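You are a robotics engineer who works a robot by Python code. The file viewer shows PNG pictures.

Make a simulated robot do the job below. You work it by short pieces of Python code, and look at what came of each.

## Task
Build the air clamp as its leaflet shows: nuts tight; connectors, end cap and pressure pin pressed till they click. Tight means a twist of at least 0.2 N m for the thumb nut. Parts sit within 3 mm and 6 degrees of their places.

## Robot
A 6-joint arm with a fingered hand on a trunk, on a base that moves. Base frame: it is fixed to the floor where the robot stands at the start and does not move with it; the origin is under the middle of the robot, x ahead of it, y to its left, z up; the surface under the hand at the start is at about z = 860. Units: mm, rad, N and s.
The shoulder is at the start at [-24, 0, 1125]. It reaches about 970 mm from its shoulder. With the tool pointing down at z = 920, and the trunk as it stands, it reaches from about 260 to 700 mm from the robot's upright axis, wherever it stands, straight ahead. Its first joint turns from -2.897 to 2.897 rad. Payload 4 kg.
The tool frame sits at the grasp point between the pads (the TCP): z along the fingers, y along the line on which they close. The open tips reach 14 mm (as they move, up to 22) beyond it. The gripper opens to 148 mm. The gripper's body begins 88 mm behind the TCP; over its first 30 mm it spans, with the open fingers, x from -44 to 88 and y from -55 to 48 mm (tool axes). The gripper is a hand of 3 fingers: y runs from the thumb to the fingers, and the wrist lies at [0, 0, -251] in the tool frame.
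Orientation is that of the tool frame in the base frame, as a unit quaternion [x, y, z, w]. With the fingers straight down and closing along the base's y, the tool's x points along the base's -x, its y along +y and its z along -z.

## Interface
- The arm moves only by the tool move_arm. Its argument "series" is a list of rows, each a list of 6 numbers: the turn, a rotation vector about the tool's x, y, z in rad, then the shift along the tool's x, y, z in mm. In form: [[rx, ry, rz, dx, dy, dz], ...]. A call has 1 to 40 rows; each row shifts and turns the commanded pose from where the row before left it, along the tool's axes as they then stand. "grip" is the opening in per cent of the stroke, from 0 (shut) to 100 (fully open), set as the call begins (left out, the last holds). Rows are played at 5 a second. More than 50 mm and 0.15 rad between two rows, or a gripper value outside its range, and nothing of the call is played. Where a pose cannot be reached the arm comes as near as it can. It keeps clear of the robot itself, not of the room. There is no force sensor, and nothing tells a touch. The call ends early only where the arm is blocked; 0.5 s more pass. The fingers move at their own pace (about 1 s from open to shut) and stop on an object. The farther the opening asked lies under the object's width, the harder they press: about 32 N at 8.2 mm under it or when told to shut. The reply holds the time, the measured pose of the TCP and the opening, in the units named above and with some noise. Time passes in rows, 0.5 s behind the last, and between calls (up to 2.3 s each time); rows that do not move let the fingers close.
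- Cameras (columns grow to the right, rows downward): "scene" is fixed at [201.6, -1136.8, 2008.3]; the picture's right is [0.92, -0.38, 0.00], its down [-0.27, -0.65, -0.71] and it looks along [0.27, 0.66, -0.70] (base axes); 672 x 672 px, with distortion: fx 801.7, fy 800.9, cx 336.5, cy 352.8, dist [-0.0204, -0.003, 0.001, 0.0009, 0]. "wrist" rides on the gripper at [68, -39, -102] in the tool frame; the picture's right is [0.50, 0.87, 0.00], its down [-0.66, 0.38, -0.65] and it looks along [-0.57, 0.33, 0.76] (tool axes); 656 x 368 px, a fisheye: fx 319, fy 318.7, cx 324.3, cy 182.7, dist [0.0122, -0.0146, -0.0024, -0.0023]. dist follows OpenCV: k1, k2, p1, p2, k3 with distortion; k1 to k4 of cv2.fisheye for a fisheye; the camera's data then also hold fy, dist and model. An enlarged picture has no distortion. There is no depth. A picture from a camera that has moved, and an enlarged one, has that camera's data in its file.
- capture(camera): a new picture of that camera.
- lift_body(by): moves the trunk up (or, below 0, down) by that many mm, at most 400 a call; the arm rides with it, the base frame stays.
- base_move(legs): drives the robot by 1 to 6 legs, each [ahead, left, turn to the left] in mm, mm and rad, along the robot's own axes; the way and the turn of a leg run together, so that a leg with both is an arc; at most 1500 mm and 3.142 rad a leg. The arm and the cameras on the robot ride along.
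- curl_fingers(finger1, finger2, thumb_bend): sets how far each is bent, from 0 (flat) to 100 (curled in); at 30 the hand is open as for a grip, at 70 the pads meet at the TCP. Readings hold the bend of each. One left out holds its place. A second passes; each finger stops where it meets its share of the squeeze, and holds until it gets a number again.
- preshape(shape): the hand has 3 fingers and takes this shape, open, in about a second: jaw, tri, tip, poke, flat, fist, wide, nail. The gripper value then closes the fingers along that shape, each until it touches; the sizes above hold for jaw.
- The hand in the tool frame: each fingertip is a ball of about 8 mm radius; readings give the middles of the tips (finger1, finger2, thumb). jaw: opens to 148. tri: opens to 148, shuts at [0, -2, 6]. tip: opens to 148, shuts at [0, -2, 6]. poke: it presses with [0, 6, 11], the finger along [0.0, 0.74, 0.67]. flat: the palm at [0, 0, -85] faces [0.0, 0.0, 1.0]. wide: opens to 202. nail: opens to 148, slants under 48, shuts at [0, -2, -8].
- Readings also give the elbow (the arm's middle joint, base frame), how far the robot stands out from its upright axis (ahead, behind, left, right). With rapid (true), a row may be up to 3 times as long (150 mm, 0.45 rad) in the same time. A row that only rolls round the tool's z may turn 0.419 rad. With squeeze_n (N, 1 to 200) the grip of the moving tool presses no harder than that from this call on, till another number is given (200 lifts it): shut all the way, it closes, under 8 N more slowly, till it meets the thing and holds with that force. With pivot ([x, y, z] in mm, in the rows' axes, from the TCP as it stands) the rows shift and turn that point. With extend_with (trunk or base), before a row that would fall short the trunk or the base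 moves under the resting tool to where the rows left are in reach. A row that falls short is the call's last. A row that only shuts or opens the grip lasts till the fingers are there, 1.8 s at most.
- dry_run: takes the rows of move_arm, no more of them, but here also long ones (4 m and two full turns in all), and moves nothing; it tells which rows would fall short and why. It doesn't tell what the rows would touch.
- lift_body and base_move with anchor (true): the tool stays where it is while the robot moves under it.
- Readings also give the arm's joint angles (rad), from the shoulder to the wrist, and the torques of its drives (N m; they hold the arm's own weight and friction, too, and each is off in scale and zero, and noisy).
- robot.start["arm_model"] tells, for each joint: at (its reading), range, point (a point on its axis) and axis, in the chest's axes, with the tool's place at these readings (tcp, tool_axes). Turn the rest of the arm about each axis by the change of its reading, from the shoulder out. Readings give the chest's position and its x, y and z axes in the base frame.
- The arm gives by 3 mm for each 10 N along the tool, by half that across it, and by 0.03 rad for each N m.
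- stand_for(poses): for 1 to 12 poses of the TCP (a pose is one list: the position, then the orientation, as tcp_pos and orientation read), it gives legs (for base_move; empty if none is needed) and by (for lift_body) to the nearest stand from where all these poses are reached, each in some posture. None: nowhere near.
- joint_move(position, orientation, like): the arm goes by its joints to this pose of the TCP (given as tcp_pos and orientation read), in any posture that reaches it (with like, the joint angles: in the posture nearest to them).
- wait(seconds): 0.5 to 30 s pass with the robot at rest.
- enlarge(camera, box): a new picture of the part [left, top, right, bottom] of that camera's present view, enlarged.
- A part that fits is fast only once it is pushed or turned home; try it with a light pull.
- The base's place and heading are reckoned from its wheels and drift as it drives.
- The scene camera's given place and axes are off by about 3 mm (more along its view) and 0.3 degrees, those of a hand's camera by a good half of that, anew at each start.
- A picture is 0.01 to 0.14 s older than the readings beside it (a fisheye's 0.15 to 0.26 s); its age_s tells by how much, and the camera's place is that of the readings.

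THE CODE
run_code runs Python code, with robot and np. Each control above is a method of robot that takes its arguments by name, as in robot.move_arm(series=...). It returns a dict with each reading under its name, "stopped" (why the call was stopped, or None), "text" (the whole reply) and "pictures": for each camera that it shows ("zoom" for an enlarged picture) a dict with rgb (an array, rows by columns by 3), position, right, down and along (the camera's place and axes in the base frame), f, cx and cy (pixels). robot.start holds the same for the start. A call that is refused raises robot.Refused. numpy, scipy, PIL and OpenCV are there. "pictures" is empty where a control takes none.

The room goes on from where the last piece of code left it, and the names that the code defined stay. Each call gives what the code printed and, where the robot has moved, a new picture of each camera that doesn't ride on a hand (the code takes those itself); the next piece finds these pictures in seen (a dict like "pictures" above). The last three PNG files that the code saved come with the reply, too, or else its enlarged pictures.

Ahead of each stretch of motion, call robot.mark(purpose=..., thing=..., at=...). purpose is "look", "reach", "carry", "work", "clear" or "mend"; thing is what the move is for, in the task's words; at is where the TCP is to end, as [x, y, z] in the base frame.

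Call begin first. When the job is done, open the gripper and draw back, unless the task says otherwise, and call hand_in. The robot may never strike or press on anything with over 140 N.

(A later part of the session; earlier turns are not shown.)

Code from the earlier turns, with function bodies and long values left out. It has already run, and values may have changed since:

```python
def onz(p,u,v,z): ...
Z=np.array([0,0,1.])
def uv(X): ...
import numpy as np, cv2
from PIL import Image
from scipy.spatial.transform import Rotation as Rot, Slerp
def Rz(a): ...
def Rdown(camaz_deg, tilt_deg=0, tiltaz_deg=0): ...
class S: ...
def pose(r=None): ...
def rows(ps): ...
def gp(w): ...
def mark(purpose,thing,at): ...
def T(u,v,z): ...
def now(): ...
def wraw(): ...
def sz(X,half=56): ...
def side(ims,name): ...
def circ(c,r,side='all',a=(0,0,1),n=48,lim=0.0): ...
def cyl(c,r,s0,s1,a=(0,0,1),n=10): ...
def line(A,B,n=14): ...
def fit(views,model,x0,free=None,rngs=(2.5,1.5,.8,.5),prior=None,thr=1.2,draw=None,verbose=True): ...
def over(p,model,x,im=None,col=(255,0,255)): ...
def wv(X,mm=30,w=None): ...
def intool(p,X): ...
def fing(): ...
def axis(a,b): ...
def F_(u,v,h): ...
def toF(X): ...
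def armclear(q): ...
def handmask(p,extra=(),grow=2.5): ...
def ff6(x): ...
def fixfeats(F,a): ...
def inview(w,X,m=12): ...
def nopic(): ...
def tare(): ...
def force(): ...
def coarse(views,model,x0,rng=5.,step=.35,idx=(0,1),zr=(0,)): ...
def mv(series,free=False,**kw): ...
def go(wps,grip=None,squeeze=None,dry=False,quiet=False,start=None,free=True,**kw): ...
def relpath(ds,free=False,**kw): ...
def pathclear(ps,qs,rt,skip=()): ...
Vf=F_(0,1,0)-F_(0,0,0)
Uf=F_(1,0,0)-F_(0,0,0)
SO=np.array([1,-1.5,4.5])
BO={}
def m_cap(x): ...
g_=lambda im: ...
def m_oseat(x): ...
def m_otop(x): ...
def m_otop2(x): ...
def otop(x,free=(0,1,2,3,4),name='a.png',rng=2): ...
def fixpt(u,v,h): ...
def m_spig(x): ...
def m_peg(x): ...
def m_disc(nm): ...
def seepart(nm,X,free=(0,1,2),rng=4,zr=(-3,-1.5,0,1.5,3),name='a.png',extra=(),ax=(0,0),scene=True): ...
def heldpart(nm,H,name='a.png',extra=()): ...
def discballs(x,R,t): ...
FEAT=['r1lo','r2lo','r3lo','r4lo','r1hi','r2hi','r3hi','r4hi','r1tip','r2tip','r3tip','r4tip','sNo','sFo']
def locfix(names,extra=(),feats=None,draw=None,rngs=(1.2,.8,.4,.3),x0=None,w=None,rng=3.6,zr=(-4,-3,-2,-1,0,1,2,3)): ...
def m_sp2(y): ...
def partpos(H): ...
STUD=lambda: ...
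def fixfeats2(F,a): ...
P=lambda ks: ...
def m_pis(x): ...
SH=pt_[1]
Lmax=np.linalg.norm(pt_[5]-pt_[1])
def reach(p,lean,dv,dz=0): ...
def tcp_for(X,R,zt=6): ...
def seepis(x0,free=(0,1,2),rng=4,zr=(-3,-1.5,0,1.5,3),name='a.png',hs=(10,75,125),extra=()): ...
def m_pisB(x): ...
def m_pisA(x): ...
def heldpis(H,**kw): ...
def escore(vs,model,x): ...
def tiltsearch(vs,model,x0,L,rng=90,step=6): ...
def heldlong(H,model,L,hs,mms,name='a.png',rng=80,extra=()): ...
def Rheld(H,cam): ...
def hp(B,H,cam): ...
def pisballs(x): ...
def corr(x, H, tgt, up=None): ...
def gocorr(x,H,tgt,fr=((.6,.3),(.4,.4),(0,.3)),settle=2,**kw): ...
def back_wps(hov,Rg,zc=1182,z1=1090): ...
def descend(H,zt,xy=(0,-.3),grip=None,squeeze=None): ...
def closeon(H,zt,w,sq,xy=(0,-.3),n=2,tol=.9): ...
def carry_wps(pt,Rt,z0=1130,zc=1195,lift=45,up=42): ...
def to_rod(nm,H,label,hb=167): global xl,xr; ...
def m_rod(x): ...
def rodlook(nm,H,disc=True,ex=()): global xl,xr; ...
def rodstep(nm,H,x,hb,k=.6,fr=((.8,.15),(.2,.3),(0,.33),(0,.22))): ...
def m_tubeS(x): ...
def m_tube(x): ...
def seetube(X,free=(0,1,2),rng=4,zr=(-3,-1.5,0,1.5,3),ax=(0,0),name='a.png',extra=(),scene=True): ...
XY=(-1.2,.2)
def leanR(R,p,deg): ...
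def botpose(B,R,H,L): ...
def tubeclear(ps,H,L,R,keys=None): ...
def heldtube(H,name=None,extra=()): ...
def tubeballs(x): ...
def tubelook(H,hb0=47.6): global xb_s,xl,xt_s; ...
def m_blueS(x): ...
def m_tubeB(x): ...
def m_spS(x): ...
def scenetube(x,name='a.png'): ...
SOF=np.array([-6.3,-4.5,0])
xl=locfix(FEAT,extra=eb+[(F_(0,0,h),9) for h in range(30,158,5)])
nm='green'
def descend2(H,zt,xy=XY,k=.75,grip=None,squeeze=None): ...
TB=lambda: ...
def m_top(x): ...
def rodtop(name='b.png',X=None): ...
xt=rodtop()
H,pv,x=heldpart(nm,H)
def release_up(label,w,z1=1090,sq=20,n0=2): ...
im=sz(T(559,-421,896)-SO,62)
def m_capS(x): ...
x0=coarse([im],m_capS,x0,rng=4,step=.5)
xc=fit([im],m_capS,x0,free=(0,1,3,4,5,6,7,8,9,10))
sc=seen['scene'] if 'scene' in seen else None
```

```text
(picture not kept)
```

```python
PL=dict(b=47.64,rh=3.6,rp=4.5,t=17.6,hb=16.2,rb=15.9,ri=8.55)
def plF(x):
    a=axis(x[3],x[4]);e1=np.array([np.cos(np.radians(x[5])),np.sin(np.radians(x[5])),0]);e1=e1-a*(e1@a);e1/=np.linalg.norm(e1);e2=np.cross(a,e1)
    return (lambda u,v,h=0:x[:3]+e1*u+e2*v+a*h),a      # x[:3] is the middle of the boss top
def m_plate(x):
    F,a=plF(x);b=PL['b'];hb=PL['hb']
    if len(x)>6: b,hb,rh,rb,ri=x[6:11]
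    else: rh,rb,ri=PL['rh'],PL['rb'],PL['ri']
    return [circ(F(0,0),rb,'all',a,n=60),circ(F(0,0),ri,'all',a,n=40),line(F(-b,b,-hb),F(-b,-b,-hb),30),line(F(-b,b,-hb),F(b,b,-hb),30),line(F(b,b,-hb),F(b,-b,-hb),30),line(F(-b,-b,-hb),F(b,-b,-hb),30)]+[circ(F(u,v,-hb),rh,'all',a,n=24) for u in(-36,36) for v in (-36,36)]+[circ(F(0,26,-hb),PL['rp'],'all',a,n=24)]
def seeplate(x0,free=range(6),rng=4,zr=(-3,-1.5,0,1.5,3),name='a.png',extra=(),scene=True):
    w=wraw();F,a=plF(x0);hb=PL['hb']
    vs=[handmask(wv(P,mm=m_,w=w),extra,grow=0) for P,m_ in ((F(0,0,-5),30),(F(-30,30,-hb),26),(F(30,30,-hb),26),(F(-30,-30,-hb),26),(F(30,-30,-hb),26)) if inview(w,P)]
    x=coarse(vs,m_plate,np.array(x0,float),rng=rng,step=.4,zr=zr) if rng else np.array(x0,float)
    x=fit(vs,m_plate,x,free=free,rngs=(1.5,1,.6,.4,.3))
    p=vs[0];F,a=plF(x);H=(intool(p,x[:3]),p['Rt'].T@a,p['Rt'].T@(F(1,0)-F(0,0)));print('in tool',H[0],H[1].round(3).tolist(),H[2].round(3).tolist(),'t',S.r['time'])
    if name:
        ims=[cv2.resize(g_(over(v,m_plate,x)),(440,440)) for v in vs]+([cv2.resize(g_(sz(x[:3]-SO-Z*20,60)['rgb']),(440,440))] if scene else []);ims+=[ims[0]*0]*(-len(ims)%3)
        Image.fromarray(np.vstack([np.hstack(ims[i:i+3]) for i in range(0,len(ims),3)])).save(name)
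    nopic();return H,vs,x
xp=np.r_[xc[:3]+SO+Z*16.2+np.array([-1,-1.5,0]),0,0,14.4]
Rg=Rdown(134.4);hov=xp[:3]+Z*45
p_,R_=S.cmd
wps=[(p_+Z*30-Uf*30-Vf*18,R_),(T(615,60,1180),Rdown(133)),(T(560,-310,1188),Rg),(T(558,-405,1110),Rg),(hov+Z*55,Rg),(hov,Rg)]
ps,qs=go(wps,dry=True,blend=25);pathclear(ps,qs,41)
m_=min(armclear(q) for q in qs);print(m_);assert m_>25
mark('reach','black top plate',hov)
go(wps,grip=gp(46),blend=25);now();tare()
H,vs,xp=seeplate(xp,free=(0,1,2,5),rng=5);print(xp)
```

```text
ik err 0.0 margins [1.94, 1.37, 0.77, 2.7, 0.36, 1.97] end [0.9, 0.46, 0.0, 1.42, 0.16, 1.15, -1.03] rows 22
every row is in reach
min clear (37.7, 'rod', 'f2') at row 0 of 22 | leaflet 43.3 at 8
43.3
at [ 630.7 -308.   955.4] err [ 0.4  1.3 -1.8] rot err [2.0, -1.0, -0.0] cmd err [ 0.   0.1 -0.1] w 46.4 t 338.5
fit [631.66, -309.27, 912.1, 0.0, 0.0, 14.06] sd [0.01, 0.01, 0.02, 0.02] n 365 / 1700 inl 339 med 0.040
in tool [-1.63  0.57 43.8 ] [0.003, 0.003, -1.0] [-0.011, 1.0, 0.003] t 339.0
[ 631.66 -309.27  912.1     0.      0.     14.06]
at 339 s; pictures: scene, a.png, n.png
```

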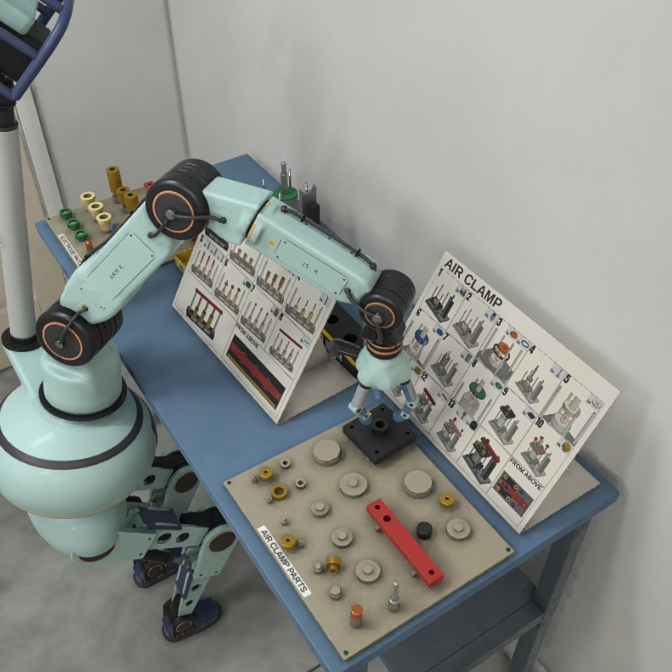

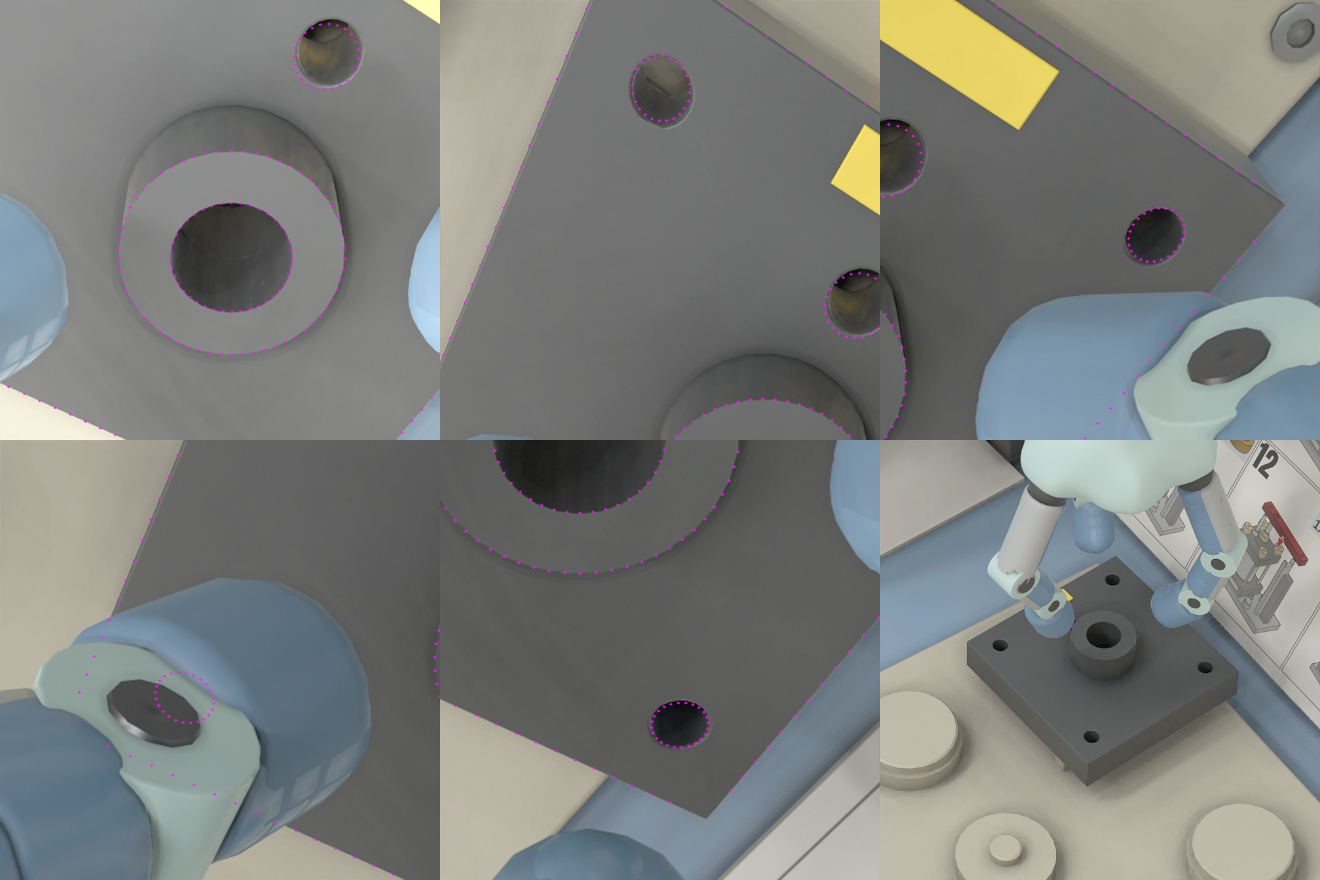

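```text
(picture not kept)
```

```python
def m_plateX(x):
    F,a=plF(x);b,hb,rh,rb,ri,s,pv_,rp=x[6:14]
    return [circ(F(0,0),rb,'all',a,n=60),circ(F(0,0),ri,'all',a,n=40),circ(F(0,0,-hb),rb,'near',a,n=40,lim=.3),line(F(-b,b,-hb),F(-b,-b,-hb),30),line(F(-b,b,-hb),F(b,b,-hb),30),line(F(b,b,-hb),F(b,-b,-hb),30),line(F(-b,-b,-hb),F(b,-b,-hb),30)]+[circ(F(u,v,-hb),rh,'all',a,n=24) for u in(-s,s) for v in (-s,s)]+[circ(F(0,pv_,-hb),rp,'all',a,n=24)]
xx=fit(vs,m_plateX,np.r_[xp,47.64,16.2,3.9,15.9,8.55,36,26.5,4.7],free=(0,1,2,5,6,7,8,9,10,12,13),rngs=(.6,.4,.3),prior=lambda y:[(y[2]-xp[2])*.5]);print(xx.round(2))
ims=[cv2.resize(g_(over(v,m_plateX,xx)),(440,440)) for v in vs[:3]];Image.fromarray(np.hstack(ims)).save('b.png')
mark('reach','black top plate',xp[:3]+Z*2.2)
descend2(H,3.0); H,vs,xp=seeplate(xp,free=(0,1,2,5),rng=3);force();fing();print(pose()[0]-S.cmd[0])
```

```text
fit [631.78, -309.39, 911.86, 0.0, 0.0, 14.04, 47.75, 16.31, 3.79, 15.85, 8.58, 36.0, 26.71, 4.58] sd [0.01, 0.01, 0.03, 0.01, 0.01, 0.01, 0.01, 0.01, 0.01, 0.01, 0.01] n 430 / 1800 inl 423 med 0.023
[ 631.78 -309.39  911.86    0.      0.     14.04   47.75   16.31    3.79   15.85    8.58   36.     26.71    4.58]
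fit [632.66, -309.12, 911.21, 0.0, 0.0, 14.08] sd [0.01, 0.01, 0.02, 0.02] n 317 / 1700 inl 307 med 0.039
in tool [-1.23  0.25  2.49] [0.003, 0.002, -1.0] [-0.011, 1.0, 0.002] t 340.4
force on hand [ 0.8 -1.1  0.1] moment [ 0.31  0.18 -0.  ]
tips [[27.1, 14.4, 6.1], [-27.0, 15.9, 6.5], [-0.4, -31.2, 5.8]] centre [-0.4 -0.1  6.1] r 31.1 w 46.4 [58.0, 58.0, 57.0]
[ 1.1   0.63 -1.71]
at 340 s; pictures: scene, b.png, a.png, n.png
```

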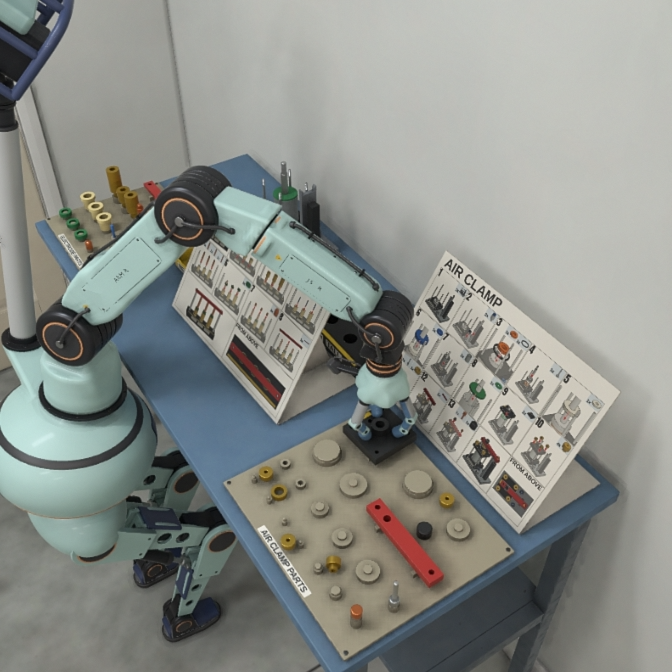

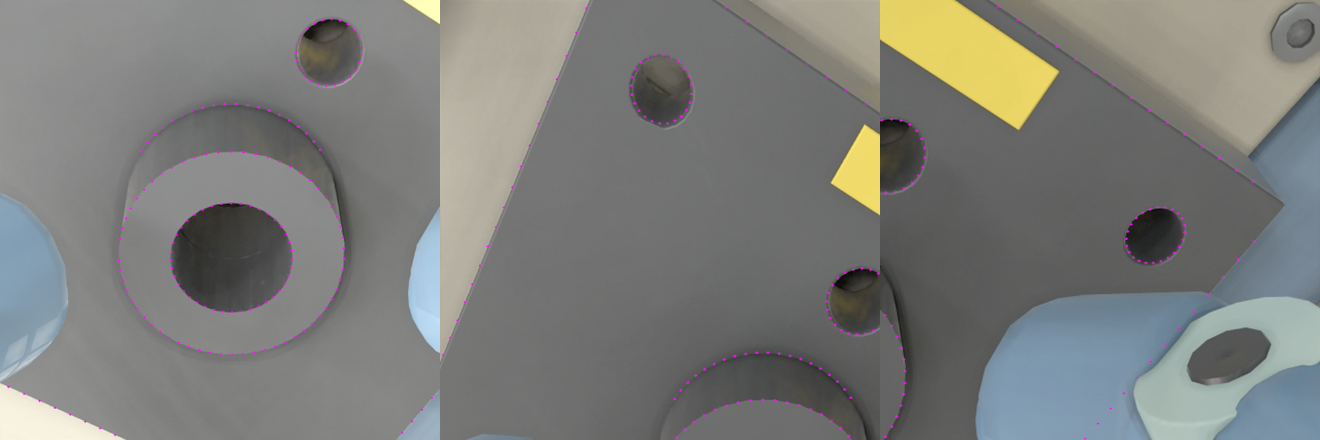

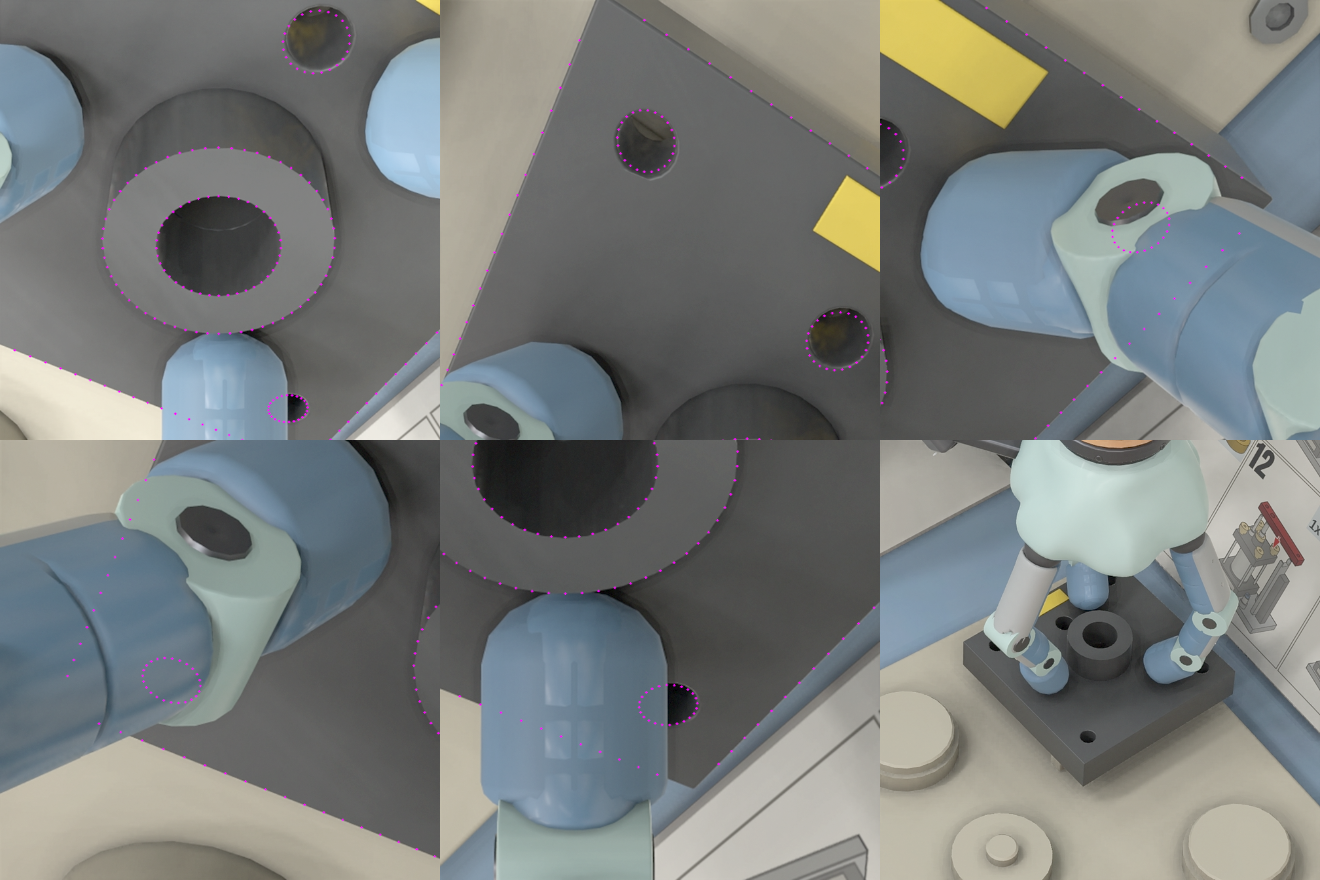

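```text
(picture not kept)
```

```python
print(S.r['time'], S.r['tcp_pos'], S.r['width'], S.cmd[0])
PL.update(b=47.75,hb=16.3,rh=3.79,rb=15.85,ri=8.58,rp=4.58,pv=26.7)
def m_plate(x):
    F,a=plF(x);b=PL['b'];hb=PL['hb'];rh,rb,ri=PL['rh'],PL['rb'],PL['ri']
    return [circ(F(0,0),rb,'all',a,n=60),circ(F(0,0),ri,'all',a,n=40),circ(F(0,0,-hb),rb,'near',a,n=40,lim=.5),line(F(-b,b,-hb),F(-b,-b,-hb),30),line(F(-b,b,-hb),F(b,b,-hb),30),line(F(b,b,-hb),F(b,-b,-hb),30),line(F(-b,-b,-hb),F(b,-b,-hb),30)]+[circ(F(u,v,-hb),rh,'all',a,n=24) for u in(-36,36) for v in (-36,36)]+[circ(F(0,PL['pv'],-hb),PL['rp'],'all',a,n=24)]
H,vs,xp=seeplate(xp,free=(0,1,2,5),rng=1.5)
```

```text
340.4 [632.1, -308.0, 913.7] 46.4 [ 631.   -308.63  915.41]
fit [632.78, -309.25, 911.02, 0.0, 0.0, 14.04] sd [0.01, 0.01, 0.01, 0.01] n 381 / 1800 inl 378 med 0.025
in tool [-1.39  0.33  2.67] [0.003, 0.002, -1.0] [-0.011, 1.0, 0.002] t 340.4
at 340 s; pictures: a.png, n.png
```

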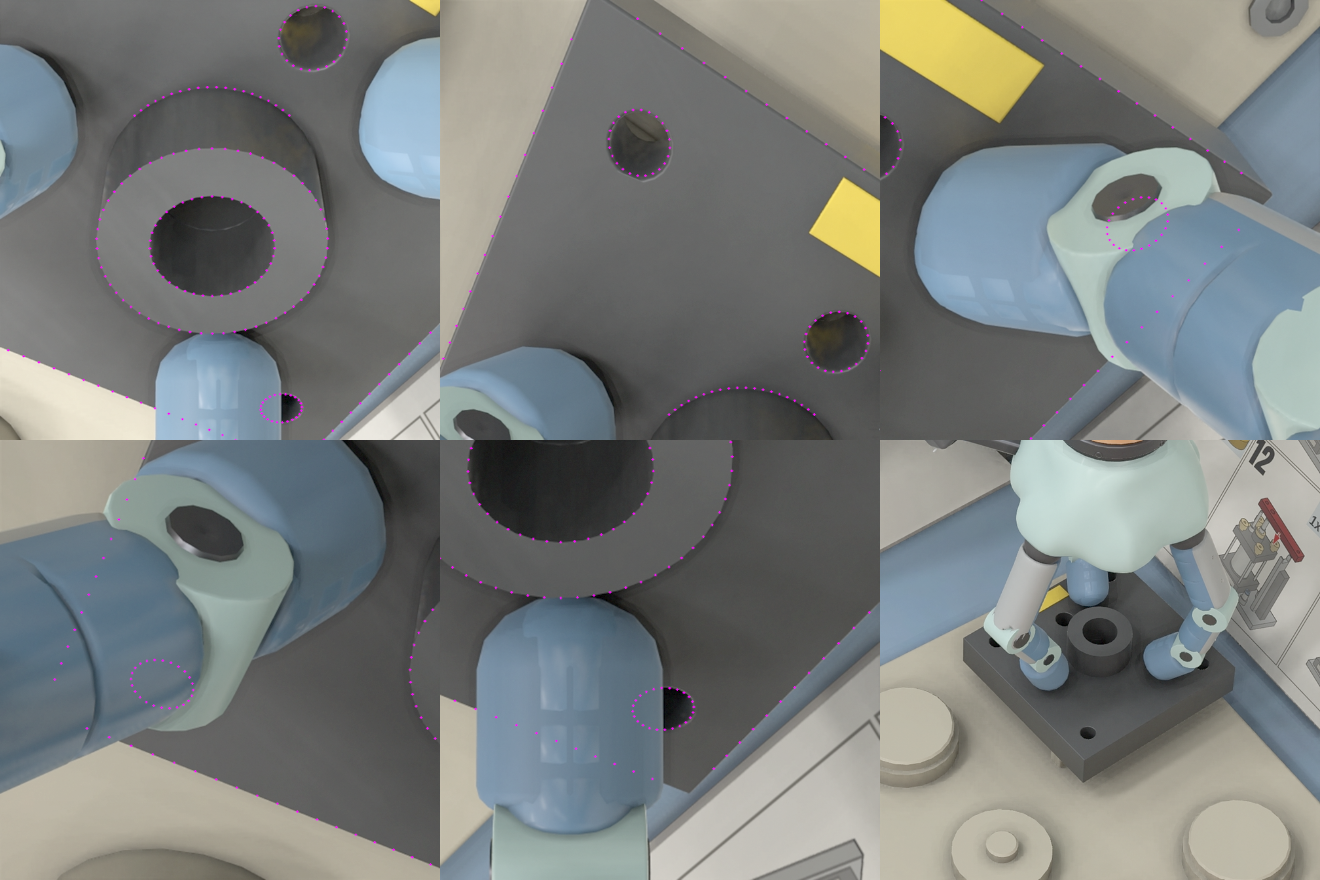

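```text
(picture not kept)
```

```python
closeon(H,1.3,24,15,xy=XY); H,vs,xp=seeplate(xp,rng=1.5,name=None);force()
mark('carry','black top plate',S.cmd[0]+Z*30)
relpath([Z*2,Z*4,Z*8,Z*9,Z*5,Z*2,Z*0,Z*0]);fing();force()
def heldplate(H,name='a.png',extra=(),**kw):
    p0_,R0_=pose();a_=R0_@H[1];e_=R0_@H[2]
    return seeplate(np.r_[p0_+R0_@H[0],a_[0]/a_[2]*1000,a_[1]/a_[2]*1000,np.degrees(np.arctan2(e_[1],e_[0]))],rng=2,zr=(-2,-1,0,1,2),name=name,extra=extra,**kw)
H,vs,xp=heldplate(H)
```

```text
tips [[18.0, 11.5, 4.9], [-17.2, 11.5, 5.4], [0.2, -22.3, 4.4]] centre [ 0.4 -0.8  4.9] r 21.5 w 30.5 [63.0, 63.0, 61.0]
fit [632.6, -308.1, 909.36, 2.57, 0.3, 14.08] sd [0.01, 0.01, 0.01, 0.28, 0.25, 0.01] n 329 / 1800 inl 325 med 0.029
in tool [-1.27  0.5   1.94] [0.002, 0.004, -1.0] [-0.011, 1.0, 0.004] t 341.5
force on hand [ 0.4 -1.  -0.8] moment [0.19 0.08 0.02]
at [631.4, -308.3, 943.5] w 30.6 t 343.2
tips [[17.5, 11.0, 5.3], [-17.9, 10.1, 4.5], [0.2, -22.3, 4.4]] centre [ 0.1 -1.1  4.7] r 21.2 w 30.6 [64.0, 64.0, 61.0]
force on hand [ 0.3 -0.4 -4.7] moment [ 0.13  0.04 -0.  ]
fit [631.52, -309.56, 942.47, -12.73, -12.53, 12.42] sd [0.01, 0.01, 0.02, 0.39, 0.37, 0.01] n 326 / 1800 inl 316 med 0.036
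in tool [-1.25 -0.2   1.03] [-0.005, -0.013, -1.0] [-0.04, 0.999, -0.013] t 343.2
at 343 s; pictures: scene, a.png, n.png
```

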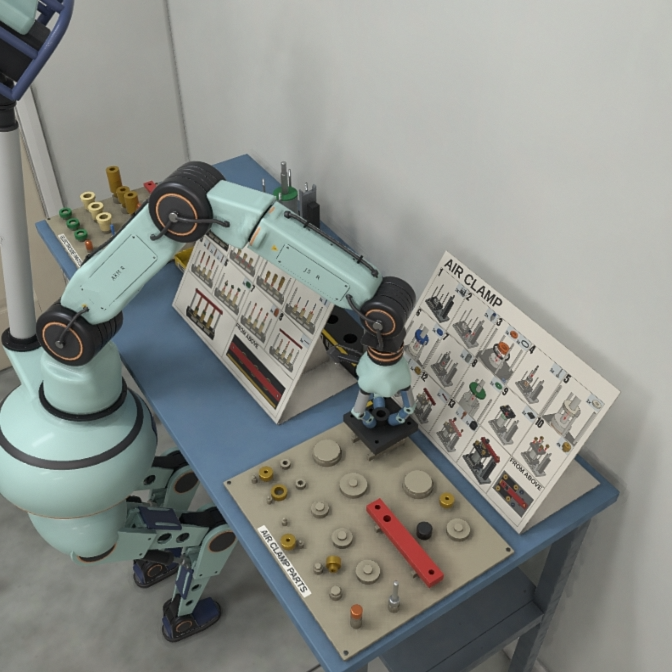

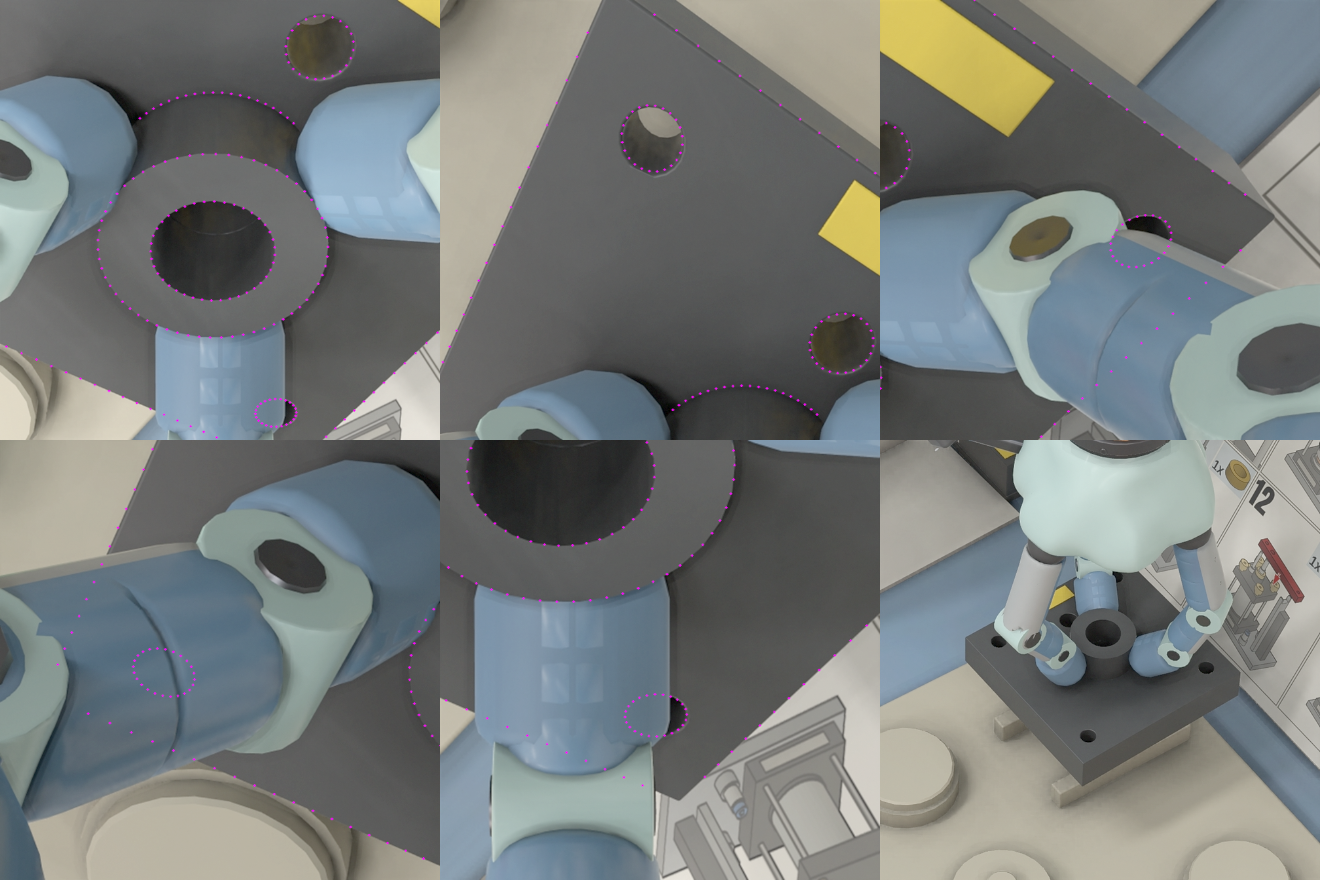

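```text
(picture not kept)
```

```python
def Rpart(H,yaw,up=Z):
    a=H[1]/np.linalg.norm(H[1]);e1=H[2]-a*(H[2]@a);e1/=np.linalg.norm(e1);A=np.c_[e1,np.cross(a,e1),a]
    E=np.array([np.cos(np.radians(yaw)),np.sin(np.radians(yaw)),0]);E=E-up*(E@up);E/=np.linalg.norm(E)
    return np.c_[E,np.cross(up,E),up]@A.T
TH=PL['hb']+PL['t']
Rt=Rpart(H,12.2);pt=F_(0,0,168+TH)-Rt@H[0]
p_,R_=S.cmd
wps=[(p_+Z*60,R_),(T(556,-415,1150),R_),(T(565,-290,1222),Rt),(T(620,50,1215),Rt),(pt+Z*38-Uf*22-Vf*16,Rt),(pt,Rt)]
ps,qs=go(wps,dry=True,step=36,acc=10,blend=30);pathclear(ps,qs,22)
def plateclear(ps,H,keys=('panel',)):
    P=np.vstack([BO[k][:,:3] for k in keys]);out=[]
    for i in range(len(ps)-1):
        for t in (0,.33,.67):
            p=ps[i][0]*(1-t)+ps[i+1][0]*t;Rr=ps[i][1];c=p+Rr@H[0];a=Rr@H[1];e1=Rr@H[2];e2=np.cross(a,e1)
            d=(P-(c-a*25))@np.c_[e1,e2,a];out.append((np.linalg.norm(np.maximum(np.abs(d)-[48,48,9],0),axis=1).min().round(1),i,toF(c-a*TH).round(1)))
    return out
o=plateclear(ps,H);print(min(o,key=lambda e:e[0]),min(armclear(q) for q in qs))
for e in o[-30::3]: print(e[1],e[2])
print([round(Lmax-np.linalg.norm(p-R[:,2]*251-SH)) for p,R in ps])
```

```text
ik err 0.0 margins [1.91, 1.4, 0.66, 2.7, 0.26, 1.97] end [-0.44, 0.59, 0.0, 0.7, -0.08, 1.7, 0.35] rows 30
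every row is in reach
min clear (35.5, 'rod', 'f2') at row 30 of 30 | leaflet 61.5 at 0
(np.float64(39.0), 9, array([-216.5, -569.8,  265.9])) 61.5
20 [-155.3 -217.6  287.3]
21 [-145.8 -184.7  283.9]
22 [-128.6 -156.6  273.7]
23 [-108.7 -130.3  261.1]
24 [ -88.7 -104.   248.4]
25 [-68.8 -77.7 235.7]
26 [-48.8 -51.4 223. ]
27 [-29.  -25.6 209.8]
28 [-13.9 -10.3 191.8]
29 [ -4.6  -3.4 176. ]
[131, 128, 122, 112, 100, 86, 70, 57, 57, 62, 66, 69, 77, 87, 96, 103, 108, 111, 112, 111, 108, 103, 95, 86, 75, 62, 47, 32, 24, 22, 21]
at 343 s; pictures: scene
```

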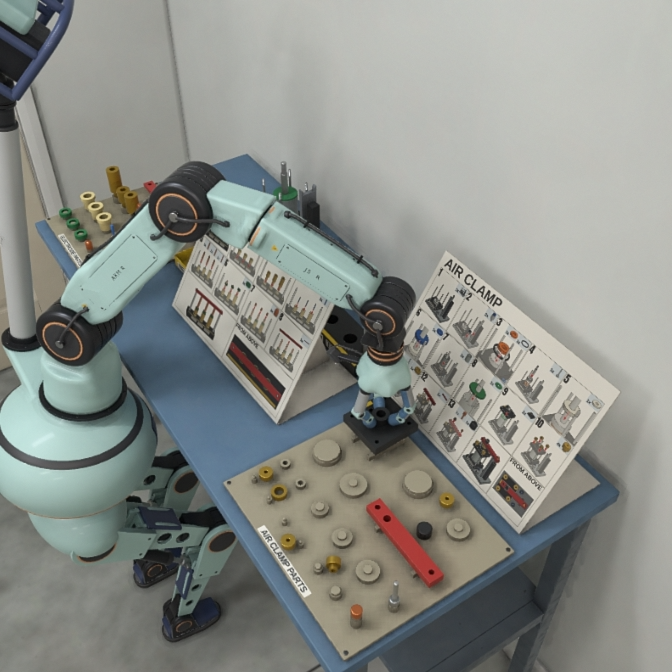

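```python
mark('carry','black top plate',pt)
go(wps,step=36,acc=10,blend=30);now();fing();tare()
H,vs,xp=heldplate(H)
w=wraw();Image.fromarray(g_(w['rgb'])).resize((1312,736)).save('b.png')
```

```text
at [ 705.8  377.2 1096. ] err [-0.6  1.2 -0.4] rot err [-2.0, 2.0, 2.0] cmd err [-0.1  0.2 -0. ] w 30.2 t 349.6
tips [[17.9, 9.4, 4.8], [-16.7, 8.5, 5.2], [-0.2, -21.2, 5.2]] centre [ 0.9 -1.2  5.1] r 20.1 w 30.2 [63.0, 64.0, 62.0]
fit [706.71, 376.4, 1094.23, 26.38, 22.15, 7.96] sd [0.01, 0.01, 0.01, 0.23, 0.24, 0.01] n 295 / 1800 inl 287 med 0.023
in tool [-0.97  0.6   1.77] [0.008, 0.018, -1.0] [-0.117, 0.993, 0.017] t 350.1
at 350 s; pictures: scene, a.png, n.png, b.png
```

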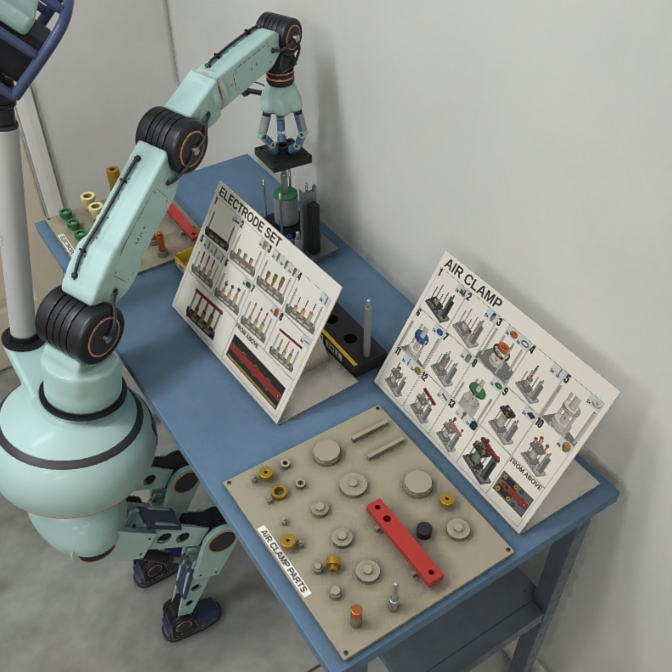

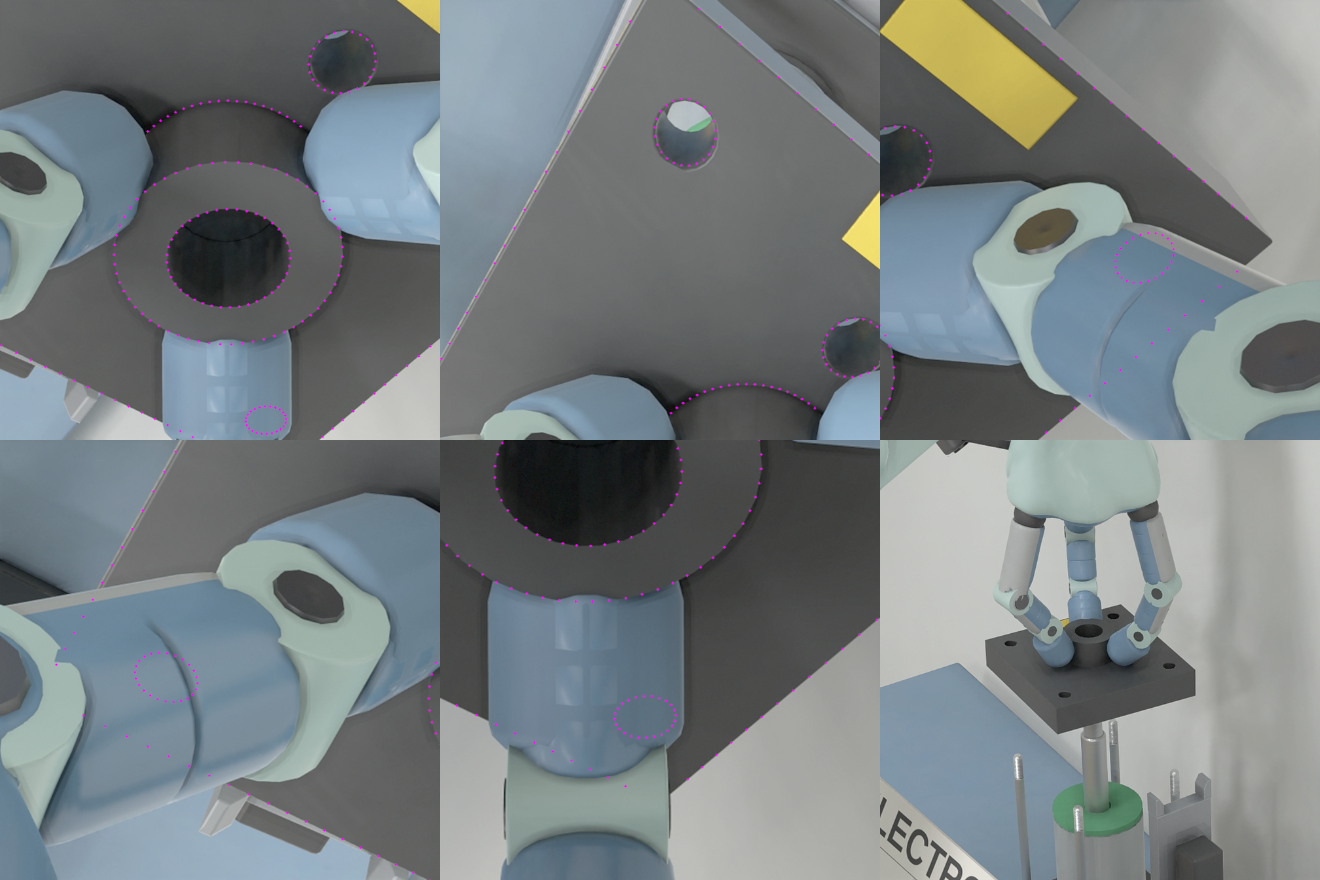

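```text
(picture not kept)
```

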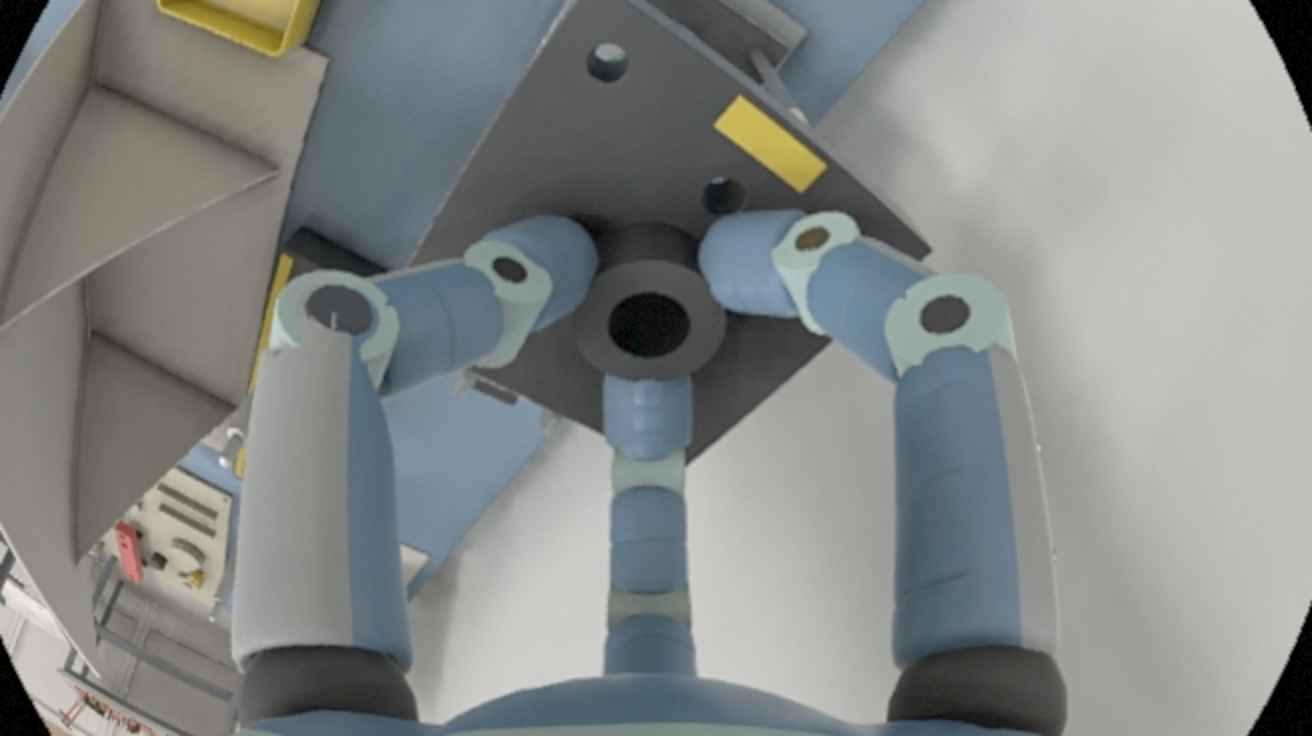

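```python
d_=fixfeats(*ff6(xl));print(FEAT,list(d_.keys()))
def plateballs(x):
    F,a=plF(x);return [(F(u,v,h),6.3) for u in np.linspace(-43,43,13) for v in np.linspace(-43,43,13) for h in ((-21,-29) if max(abs(u),abs(v))>40 else (-21,))]+[(F(0,0,-8),17)]
xl0=xl.copy()
allf=[k for k in d_.keys()]
xl_=locfix(allf,extra=plateballs(xp),draw='b.png',x0=np.r_[707,375,893.4,12.2],rng=2,zr=(-2,-1,0,1,2))
def scene_plate(xp,name='a.png'):
    F,a=plF(xp);im=sz(xp[:3]-SO+SOF-Z*40,48)
    def m(x):
        F,a=plF(x);b=PL['b'];hb=PL['hb']
        return [line(F(-b,b,-hb),F(-b,-b,-hb),30),line(F(-b,-b,-hb),F(b,-b,-hb),30),line(F(-b,b,-TH),F(-b,-b,-TH),30),line(F(-b,-b,-TH),F(b,-b,-TH),30),line(F(-b,b,-hb-1),F(-b,b,-TH+1),8),line(F(b,-b,-hb-1),F(b,-b,-TH+1),8),line(F(b,-b,-hb),F(b,-10,-hb),12),line(F(-b,b,-hb),F(-30,b,-hb),8)]+[circ(F(u,v,-hb),PL['rh'],'all',a,n=24) for u,v in ((-36,-36),(36,-36),(-36,36),(36,36))]
    x0=xp.copy();x0[:3]+=SOF-SO;x0=coarse([im],m,x0,rng=4,step=.4);xs=fit([im],m,x0,free=(0,1,5),rngs=(1,.6,.4))
    hb_=xp[2]-TH-893.4
    def mf(x):
        Rf=Rz(np.radians(x[3]));G=lambda u,v,h=0:x[:3]+Rf@np.array([u,v,h],float)
        top=min(108,hb_-22)
        return [cyl(G(u,v),3,h0,min(h1,88),n=14) for u,v,h0,h1 in ((-36,-36,20,88),(-36,36,20,88))]+[circ(G(0,0,75.7),28.83,'near',n=50,lim=.1)]*(hb_>100)+[cyl(G(0,0),28.96,20,50,n=12),line(G(-19.5,-103,130),G(-19.5,-103,60),14),line(G(-12,-103,130),G(12,-103,130),10)][:1]
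    im2=sz(fixpt(0,0,70)-SO+SOF,48)
    f0=np.r_[np.array([707,375,893.4])-SO+SOF,12.2];f0=coarse([im2],mf,f0,rng=4,step=.4);xf=fit([im2],mf,f0,free=(0,1,3),rngs=(1,.6,.4))
    Fs,as_=plF(xs);d=Fs(0,0,-TH)-xf[:3]
    print('scene: plate bottom - axis: lateral %.2f along %.2f h %.1f | yaw plate %.2f fix %.2f'%(d[:2]@[.949,-.316],d[:2]@[.316,.949],d[2],xs[5],xf[3]))
    if name: side([g_(over(im,m,xs)),g_(over(im2,mf,xf))],name)
    nopic();return xs,xf
xs,xf=scene_plate(xp)
```

```text
['r1lo', 'r2lo', 'r3lo', 'r4lo', 'r1hi', 'r2hi', 'r3hi', 'r4hi', 'r1tip', 'r2tip', 'r3tip', 'r4tip', 'sNo', 'sFo'] ['r1lo', 'r1hi', 'r1tip', 'r2lo', 'r2hi', 'r2tip', 'r3lo', 'r3hi', 'r3tip', 'r4lo', 'r4hi', 'r4tip', 'sN', 'sNo', 'sF', 'sFo']
fit [706.79, 374.85, 893.4, 12.2, 0.22, 0.04] sd [0.11, 0.03, 0.67, 0.05, 0.17, 0.65] n 41 / 468 inl 41 med 0.006
[('r2lo', 24), ('r2hi', 10), ('r2tip', 1)]
fit [699.49, 374.38, 1089.73, 26.38, 22.15, 8.19] sd [0.06, 0.09, 0.11] n 223 / 252 inl 132 med 0.150
Traceback (most recent call last):
  File "code264", line 24, in <module>
    xs,xf=scene_plate(xp)
          ~~~~~~~~~~~^^^^
  File "code264", line 19, in scene_plate
    f0=np.r_[np.array([707,375,893.4])-SO+SOF,12.2];f0=coarse([im2],mf,f0,rng=4,step=.4);xf=fit([im2],mf,f0,free=(0,1,3),rngs=(1,.6,.4))
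                                                       ~~~~~~^^^^^^^^^^^^^^^^^^^^^^^^^^^
  File "code264", line 17, in mf
    return [cyl(G(u,v),3,h0,min(h1,88),n=14) for u,v,h0,h1 in ((-36,-36,20,88),(-36,36,20,88))]+[circ(G(0,0,75.7),28.83,'near',n=50,lim=.1)]*(hb_>100)+[cyl(G(0,0),28.96,20,50,n=12),line(G(-19.5,-103,130),G(-19.5,-103,60),14),line(G(-12,-103,130),G(12,-103,130),10)][:1]
                                                                                                ~~~~~~~~~~~~~~~~~~~~~~~~~~~~~~~~~~~~~~~~~~~~^^~~~~~~~~
TypeError: can't multiply sequence by non-int of type 'numpy.bool'
at 350 s; pictures: b.png, n.png
```

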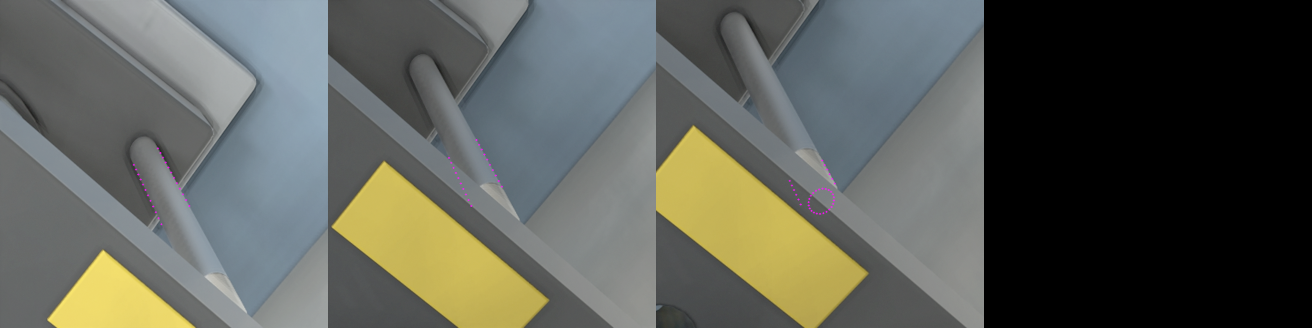

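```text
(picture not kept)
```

```python
def scene_plate(xp,name='a.png'):
    F,a=plF(xp);im=sz(xp[:3]-SO+SOF-Z*40,48)
    def m(x):
        F,a=plF(x);b=PL['b'];hb=PL['hb'];TH=hb+x[6]
        return [line(F(-b,b,-hb),F(-b,-b,-hb),30),line(F(-b,-b,-hb),F(b,-b,-hb),30),line(F(-b,b,-TH),F(-b,-b,-TH),30),line(F(-b,-b,-TH),F(b,-b,-TH),30),line(F(-b,b,-hb-1),F(-b,b,-TH+1),8),line(F(b,-b,-hb-1),F(b,-b,-TH+1),8),line(F(b,-b,-hb),F(b,-10,-hb),12),line(F(-b,b,-hb),F(-30,b,-hb),8)]+[circ(F(u,v,-hb),PL['rh'],'all',a,n=24) for u,v in ((-36,-36),(36,-36),(-36,36),(36,36))]
    x0=np.r_[xp,PL['t']];x0[:3]+=SOF-SO;x0=coarse([im],m,x0,rng=4,step=.4);xs=fit([im],m,x0,free=(0,1,5,6),rngs=(1.5,1,.6,.4))
    hb_=xp[2]-TH-893.4
    def mf(x):
        Rf=Rz(np.radians(x[3]));G=lambda u,v,h=0:x[:3]+Rf@np.array([u,v,h],float)
        return [cyl(G(u,v),3,h0,h1,n=14) for u,v,h0,h1 in ((-36,-36,20,min(88,hb_-5)),(-36,36,20,min(88,hb_-5)))]+([circ(G(0,0,75.7),28.83,'near',n=50,lim=.1)] if hb_>110 else [])+[cyl(G(0,0),28.96,10,40,n=12),circ(G(0,0,1.7),28.96,'near',n=50,lim=.1)]
    im2=sz(fixpt(0,0,60)-SO+SOF,48)
    f0=np.r_[np.array([707,375,893.4])-SO+SOF,12.2];f0=coarse([im2],mf,f0,rng=4,step=.4);xf=fit([im2],mf,f0,free=(0,1,3),rngs=(1,.6,.4))
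    Fs,as_=plF(xs[:6]);d=Fs(0,0,-TH)-xf[:3]
    print('scene: plate bottom - axis: lateral %.2f along %.2f h %.1f | yaw plate %.2f fix %.2f'%(d[:2]@[.949,-.316],d[:2]@[.316,.949],d[2],xs[5],xf[3]))
    if name: side([g_(over(im,m,xs)),g_(over(im2,mf,xf))],name)
    nopic();return xs,xf
xs,xf=scene_plate(xp)
```

```text
fit [699.4, 374.03, 1089.73, 26.38, 22.15, 8.32, 17.33] sd [0.05, 0.09, 0.08, 0.08] n 224 / 252 inl 151 med 0.125
fit [699.02, 373.61, 888.9, 12.59] sd [0.1, 0.16, 0.17] n 124 / 130 inl 64 med 0.190
scene: plate bottom - axis: lateral -0.38 along -0.47 h 166.9 | yaw plate 8.32 fix 12.59
at 350 s; pictures: a.png, n.png
```

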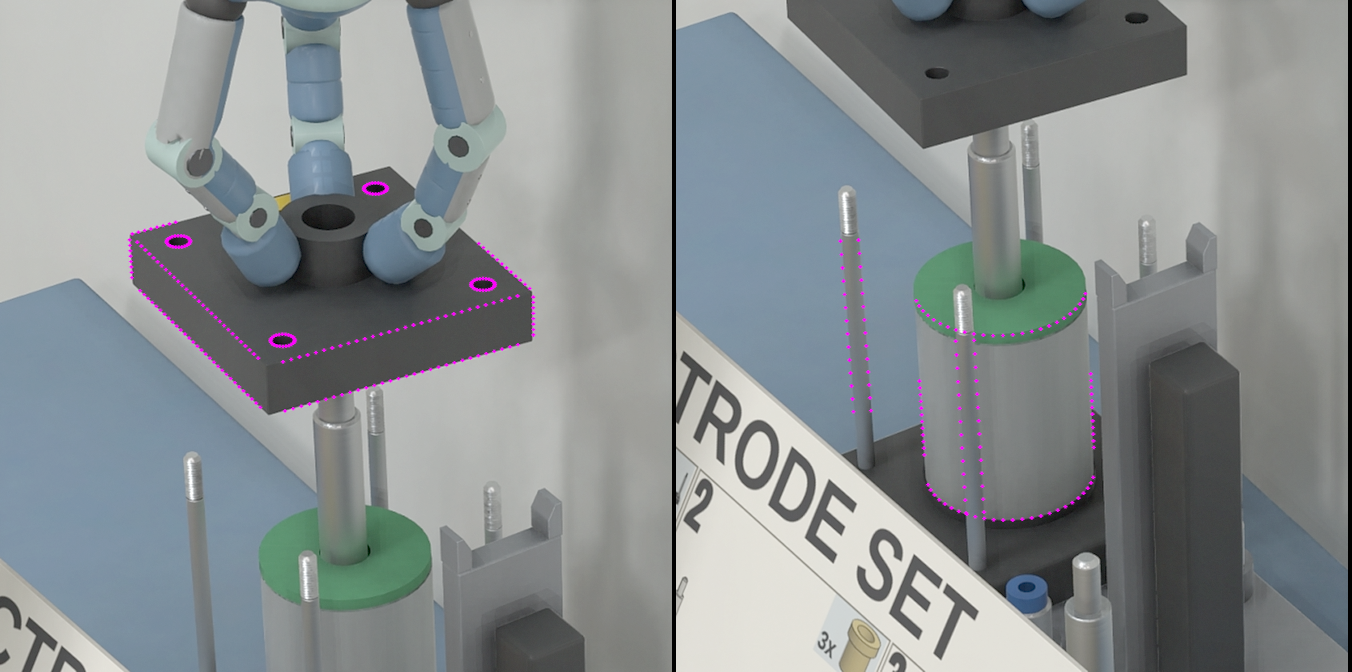

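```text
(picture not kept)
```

```python
def plategoto(xp,H,B,yaw=12.2,k=.5,fr=((.7,.12),(.3,.25),(0,.28),(0,.23),(0,.12)),settle=2):
    # B: wanted place of the middle of the plate's underside
    F,a=plF(xp);e1=F(1,0)-F(0,0);A=np.c_[e1,np.cross(a,e1),a];E=Rz(np.radians(yaw))@A.T
    hb=H[0]-H[1]*TH;p_,R_=S.cmd;Rn=E@R_;c0=p_+R_@hb;c1=c0+(B-F(0,0,-TH))+k*(pose()[0]-p_)
    sl=Slerp([0,1],Rot.from_matrix([R_,Rn]));ps=[(p_,R_)];s=b=0
    for da,db in fr:
        s=min(s+da,1);b+=db;R=sl(s).as_matrix();ps.append((c0+(c1-c0)*[s,s,b]-R@hb,R))
    r=mv(rows(ps)+[[0]*6]*settle);print('at',r['tcp_pos'],'t',r['time'],'err',(pose()[0]-S.cmd[0]).round(1))
def platelook(H):
    H,vs,xp=heldplate(H,name='b.png');xs,xf=scene_plate(xp);F,a=plF(xp)
    print('bottom',F(0,0,-TH).round(2),'h %.1f'%(F(0,0,-TH)[2]-893.4));return H,xp
mark('carry','black top plate',F_(0,0,134+TH))
plategoto(xp,H,np.array([706.3,375.3,893.4+134]));force();fing()
H,xp=platelook(H)
```

```text
at [706.9, 377.4, 1062.4] t 351.6 err [ 1.3  1.9 -0.9]
force on hand [-0.9 -0.1 -0.2] moment [-0.04 -0.19 -0.01]
tips [[17.9, 9.4, 4.8], [-18.3, 9.7, 4.9], [-0.2, -21.2, 5.2]] centre [-0.3 -0.5  5. ] r 20.7 w 30.2 [63.0, 64.0, 62.0]
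fit [707.89, 376.81, 1060.62, 1.46, 1.85, 12.16] sd [0.01, 0.01, 0.01, 0.25, 0.26, 0.01] n 294 / 1800 inl 289 med 0.024
in tool [-0.89  0.72  1.79] [0.008, 0.018, -1.0] [-0.115, 0.993, 0.017] t 351.6
fit [698.63, 372.56, 1056.12, 1.46, 1.85, 12.39, 17.13] sd [0.07, 0.1, 0.09, 0.08] n 216 / 252 inl 133 med 0.139
fit [697.37, 367.86, 888.9, 12.35] sd [0.13, 0.22, 0.15] n 125 / 130 inl 64 med 0.193
scene: plate bottom - axis: lateral -0.31 along 4.79 h 133.3 | yaw plate 12.39 fix 12.35
bottom [ 707.84  376.75 1026.72] h 133.3
at 352 s; pictures: scene, b.png, a.png, n.png
```

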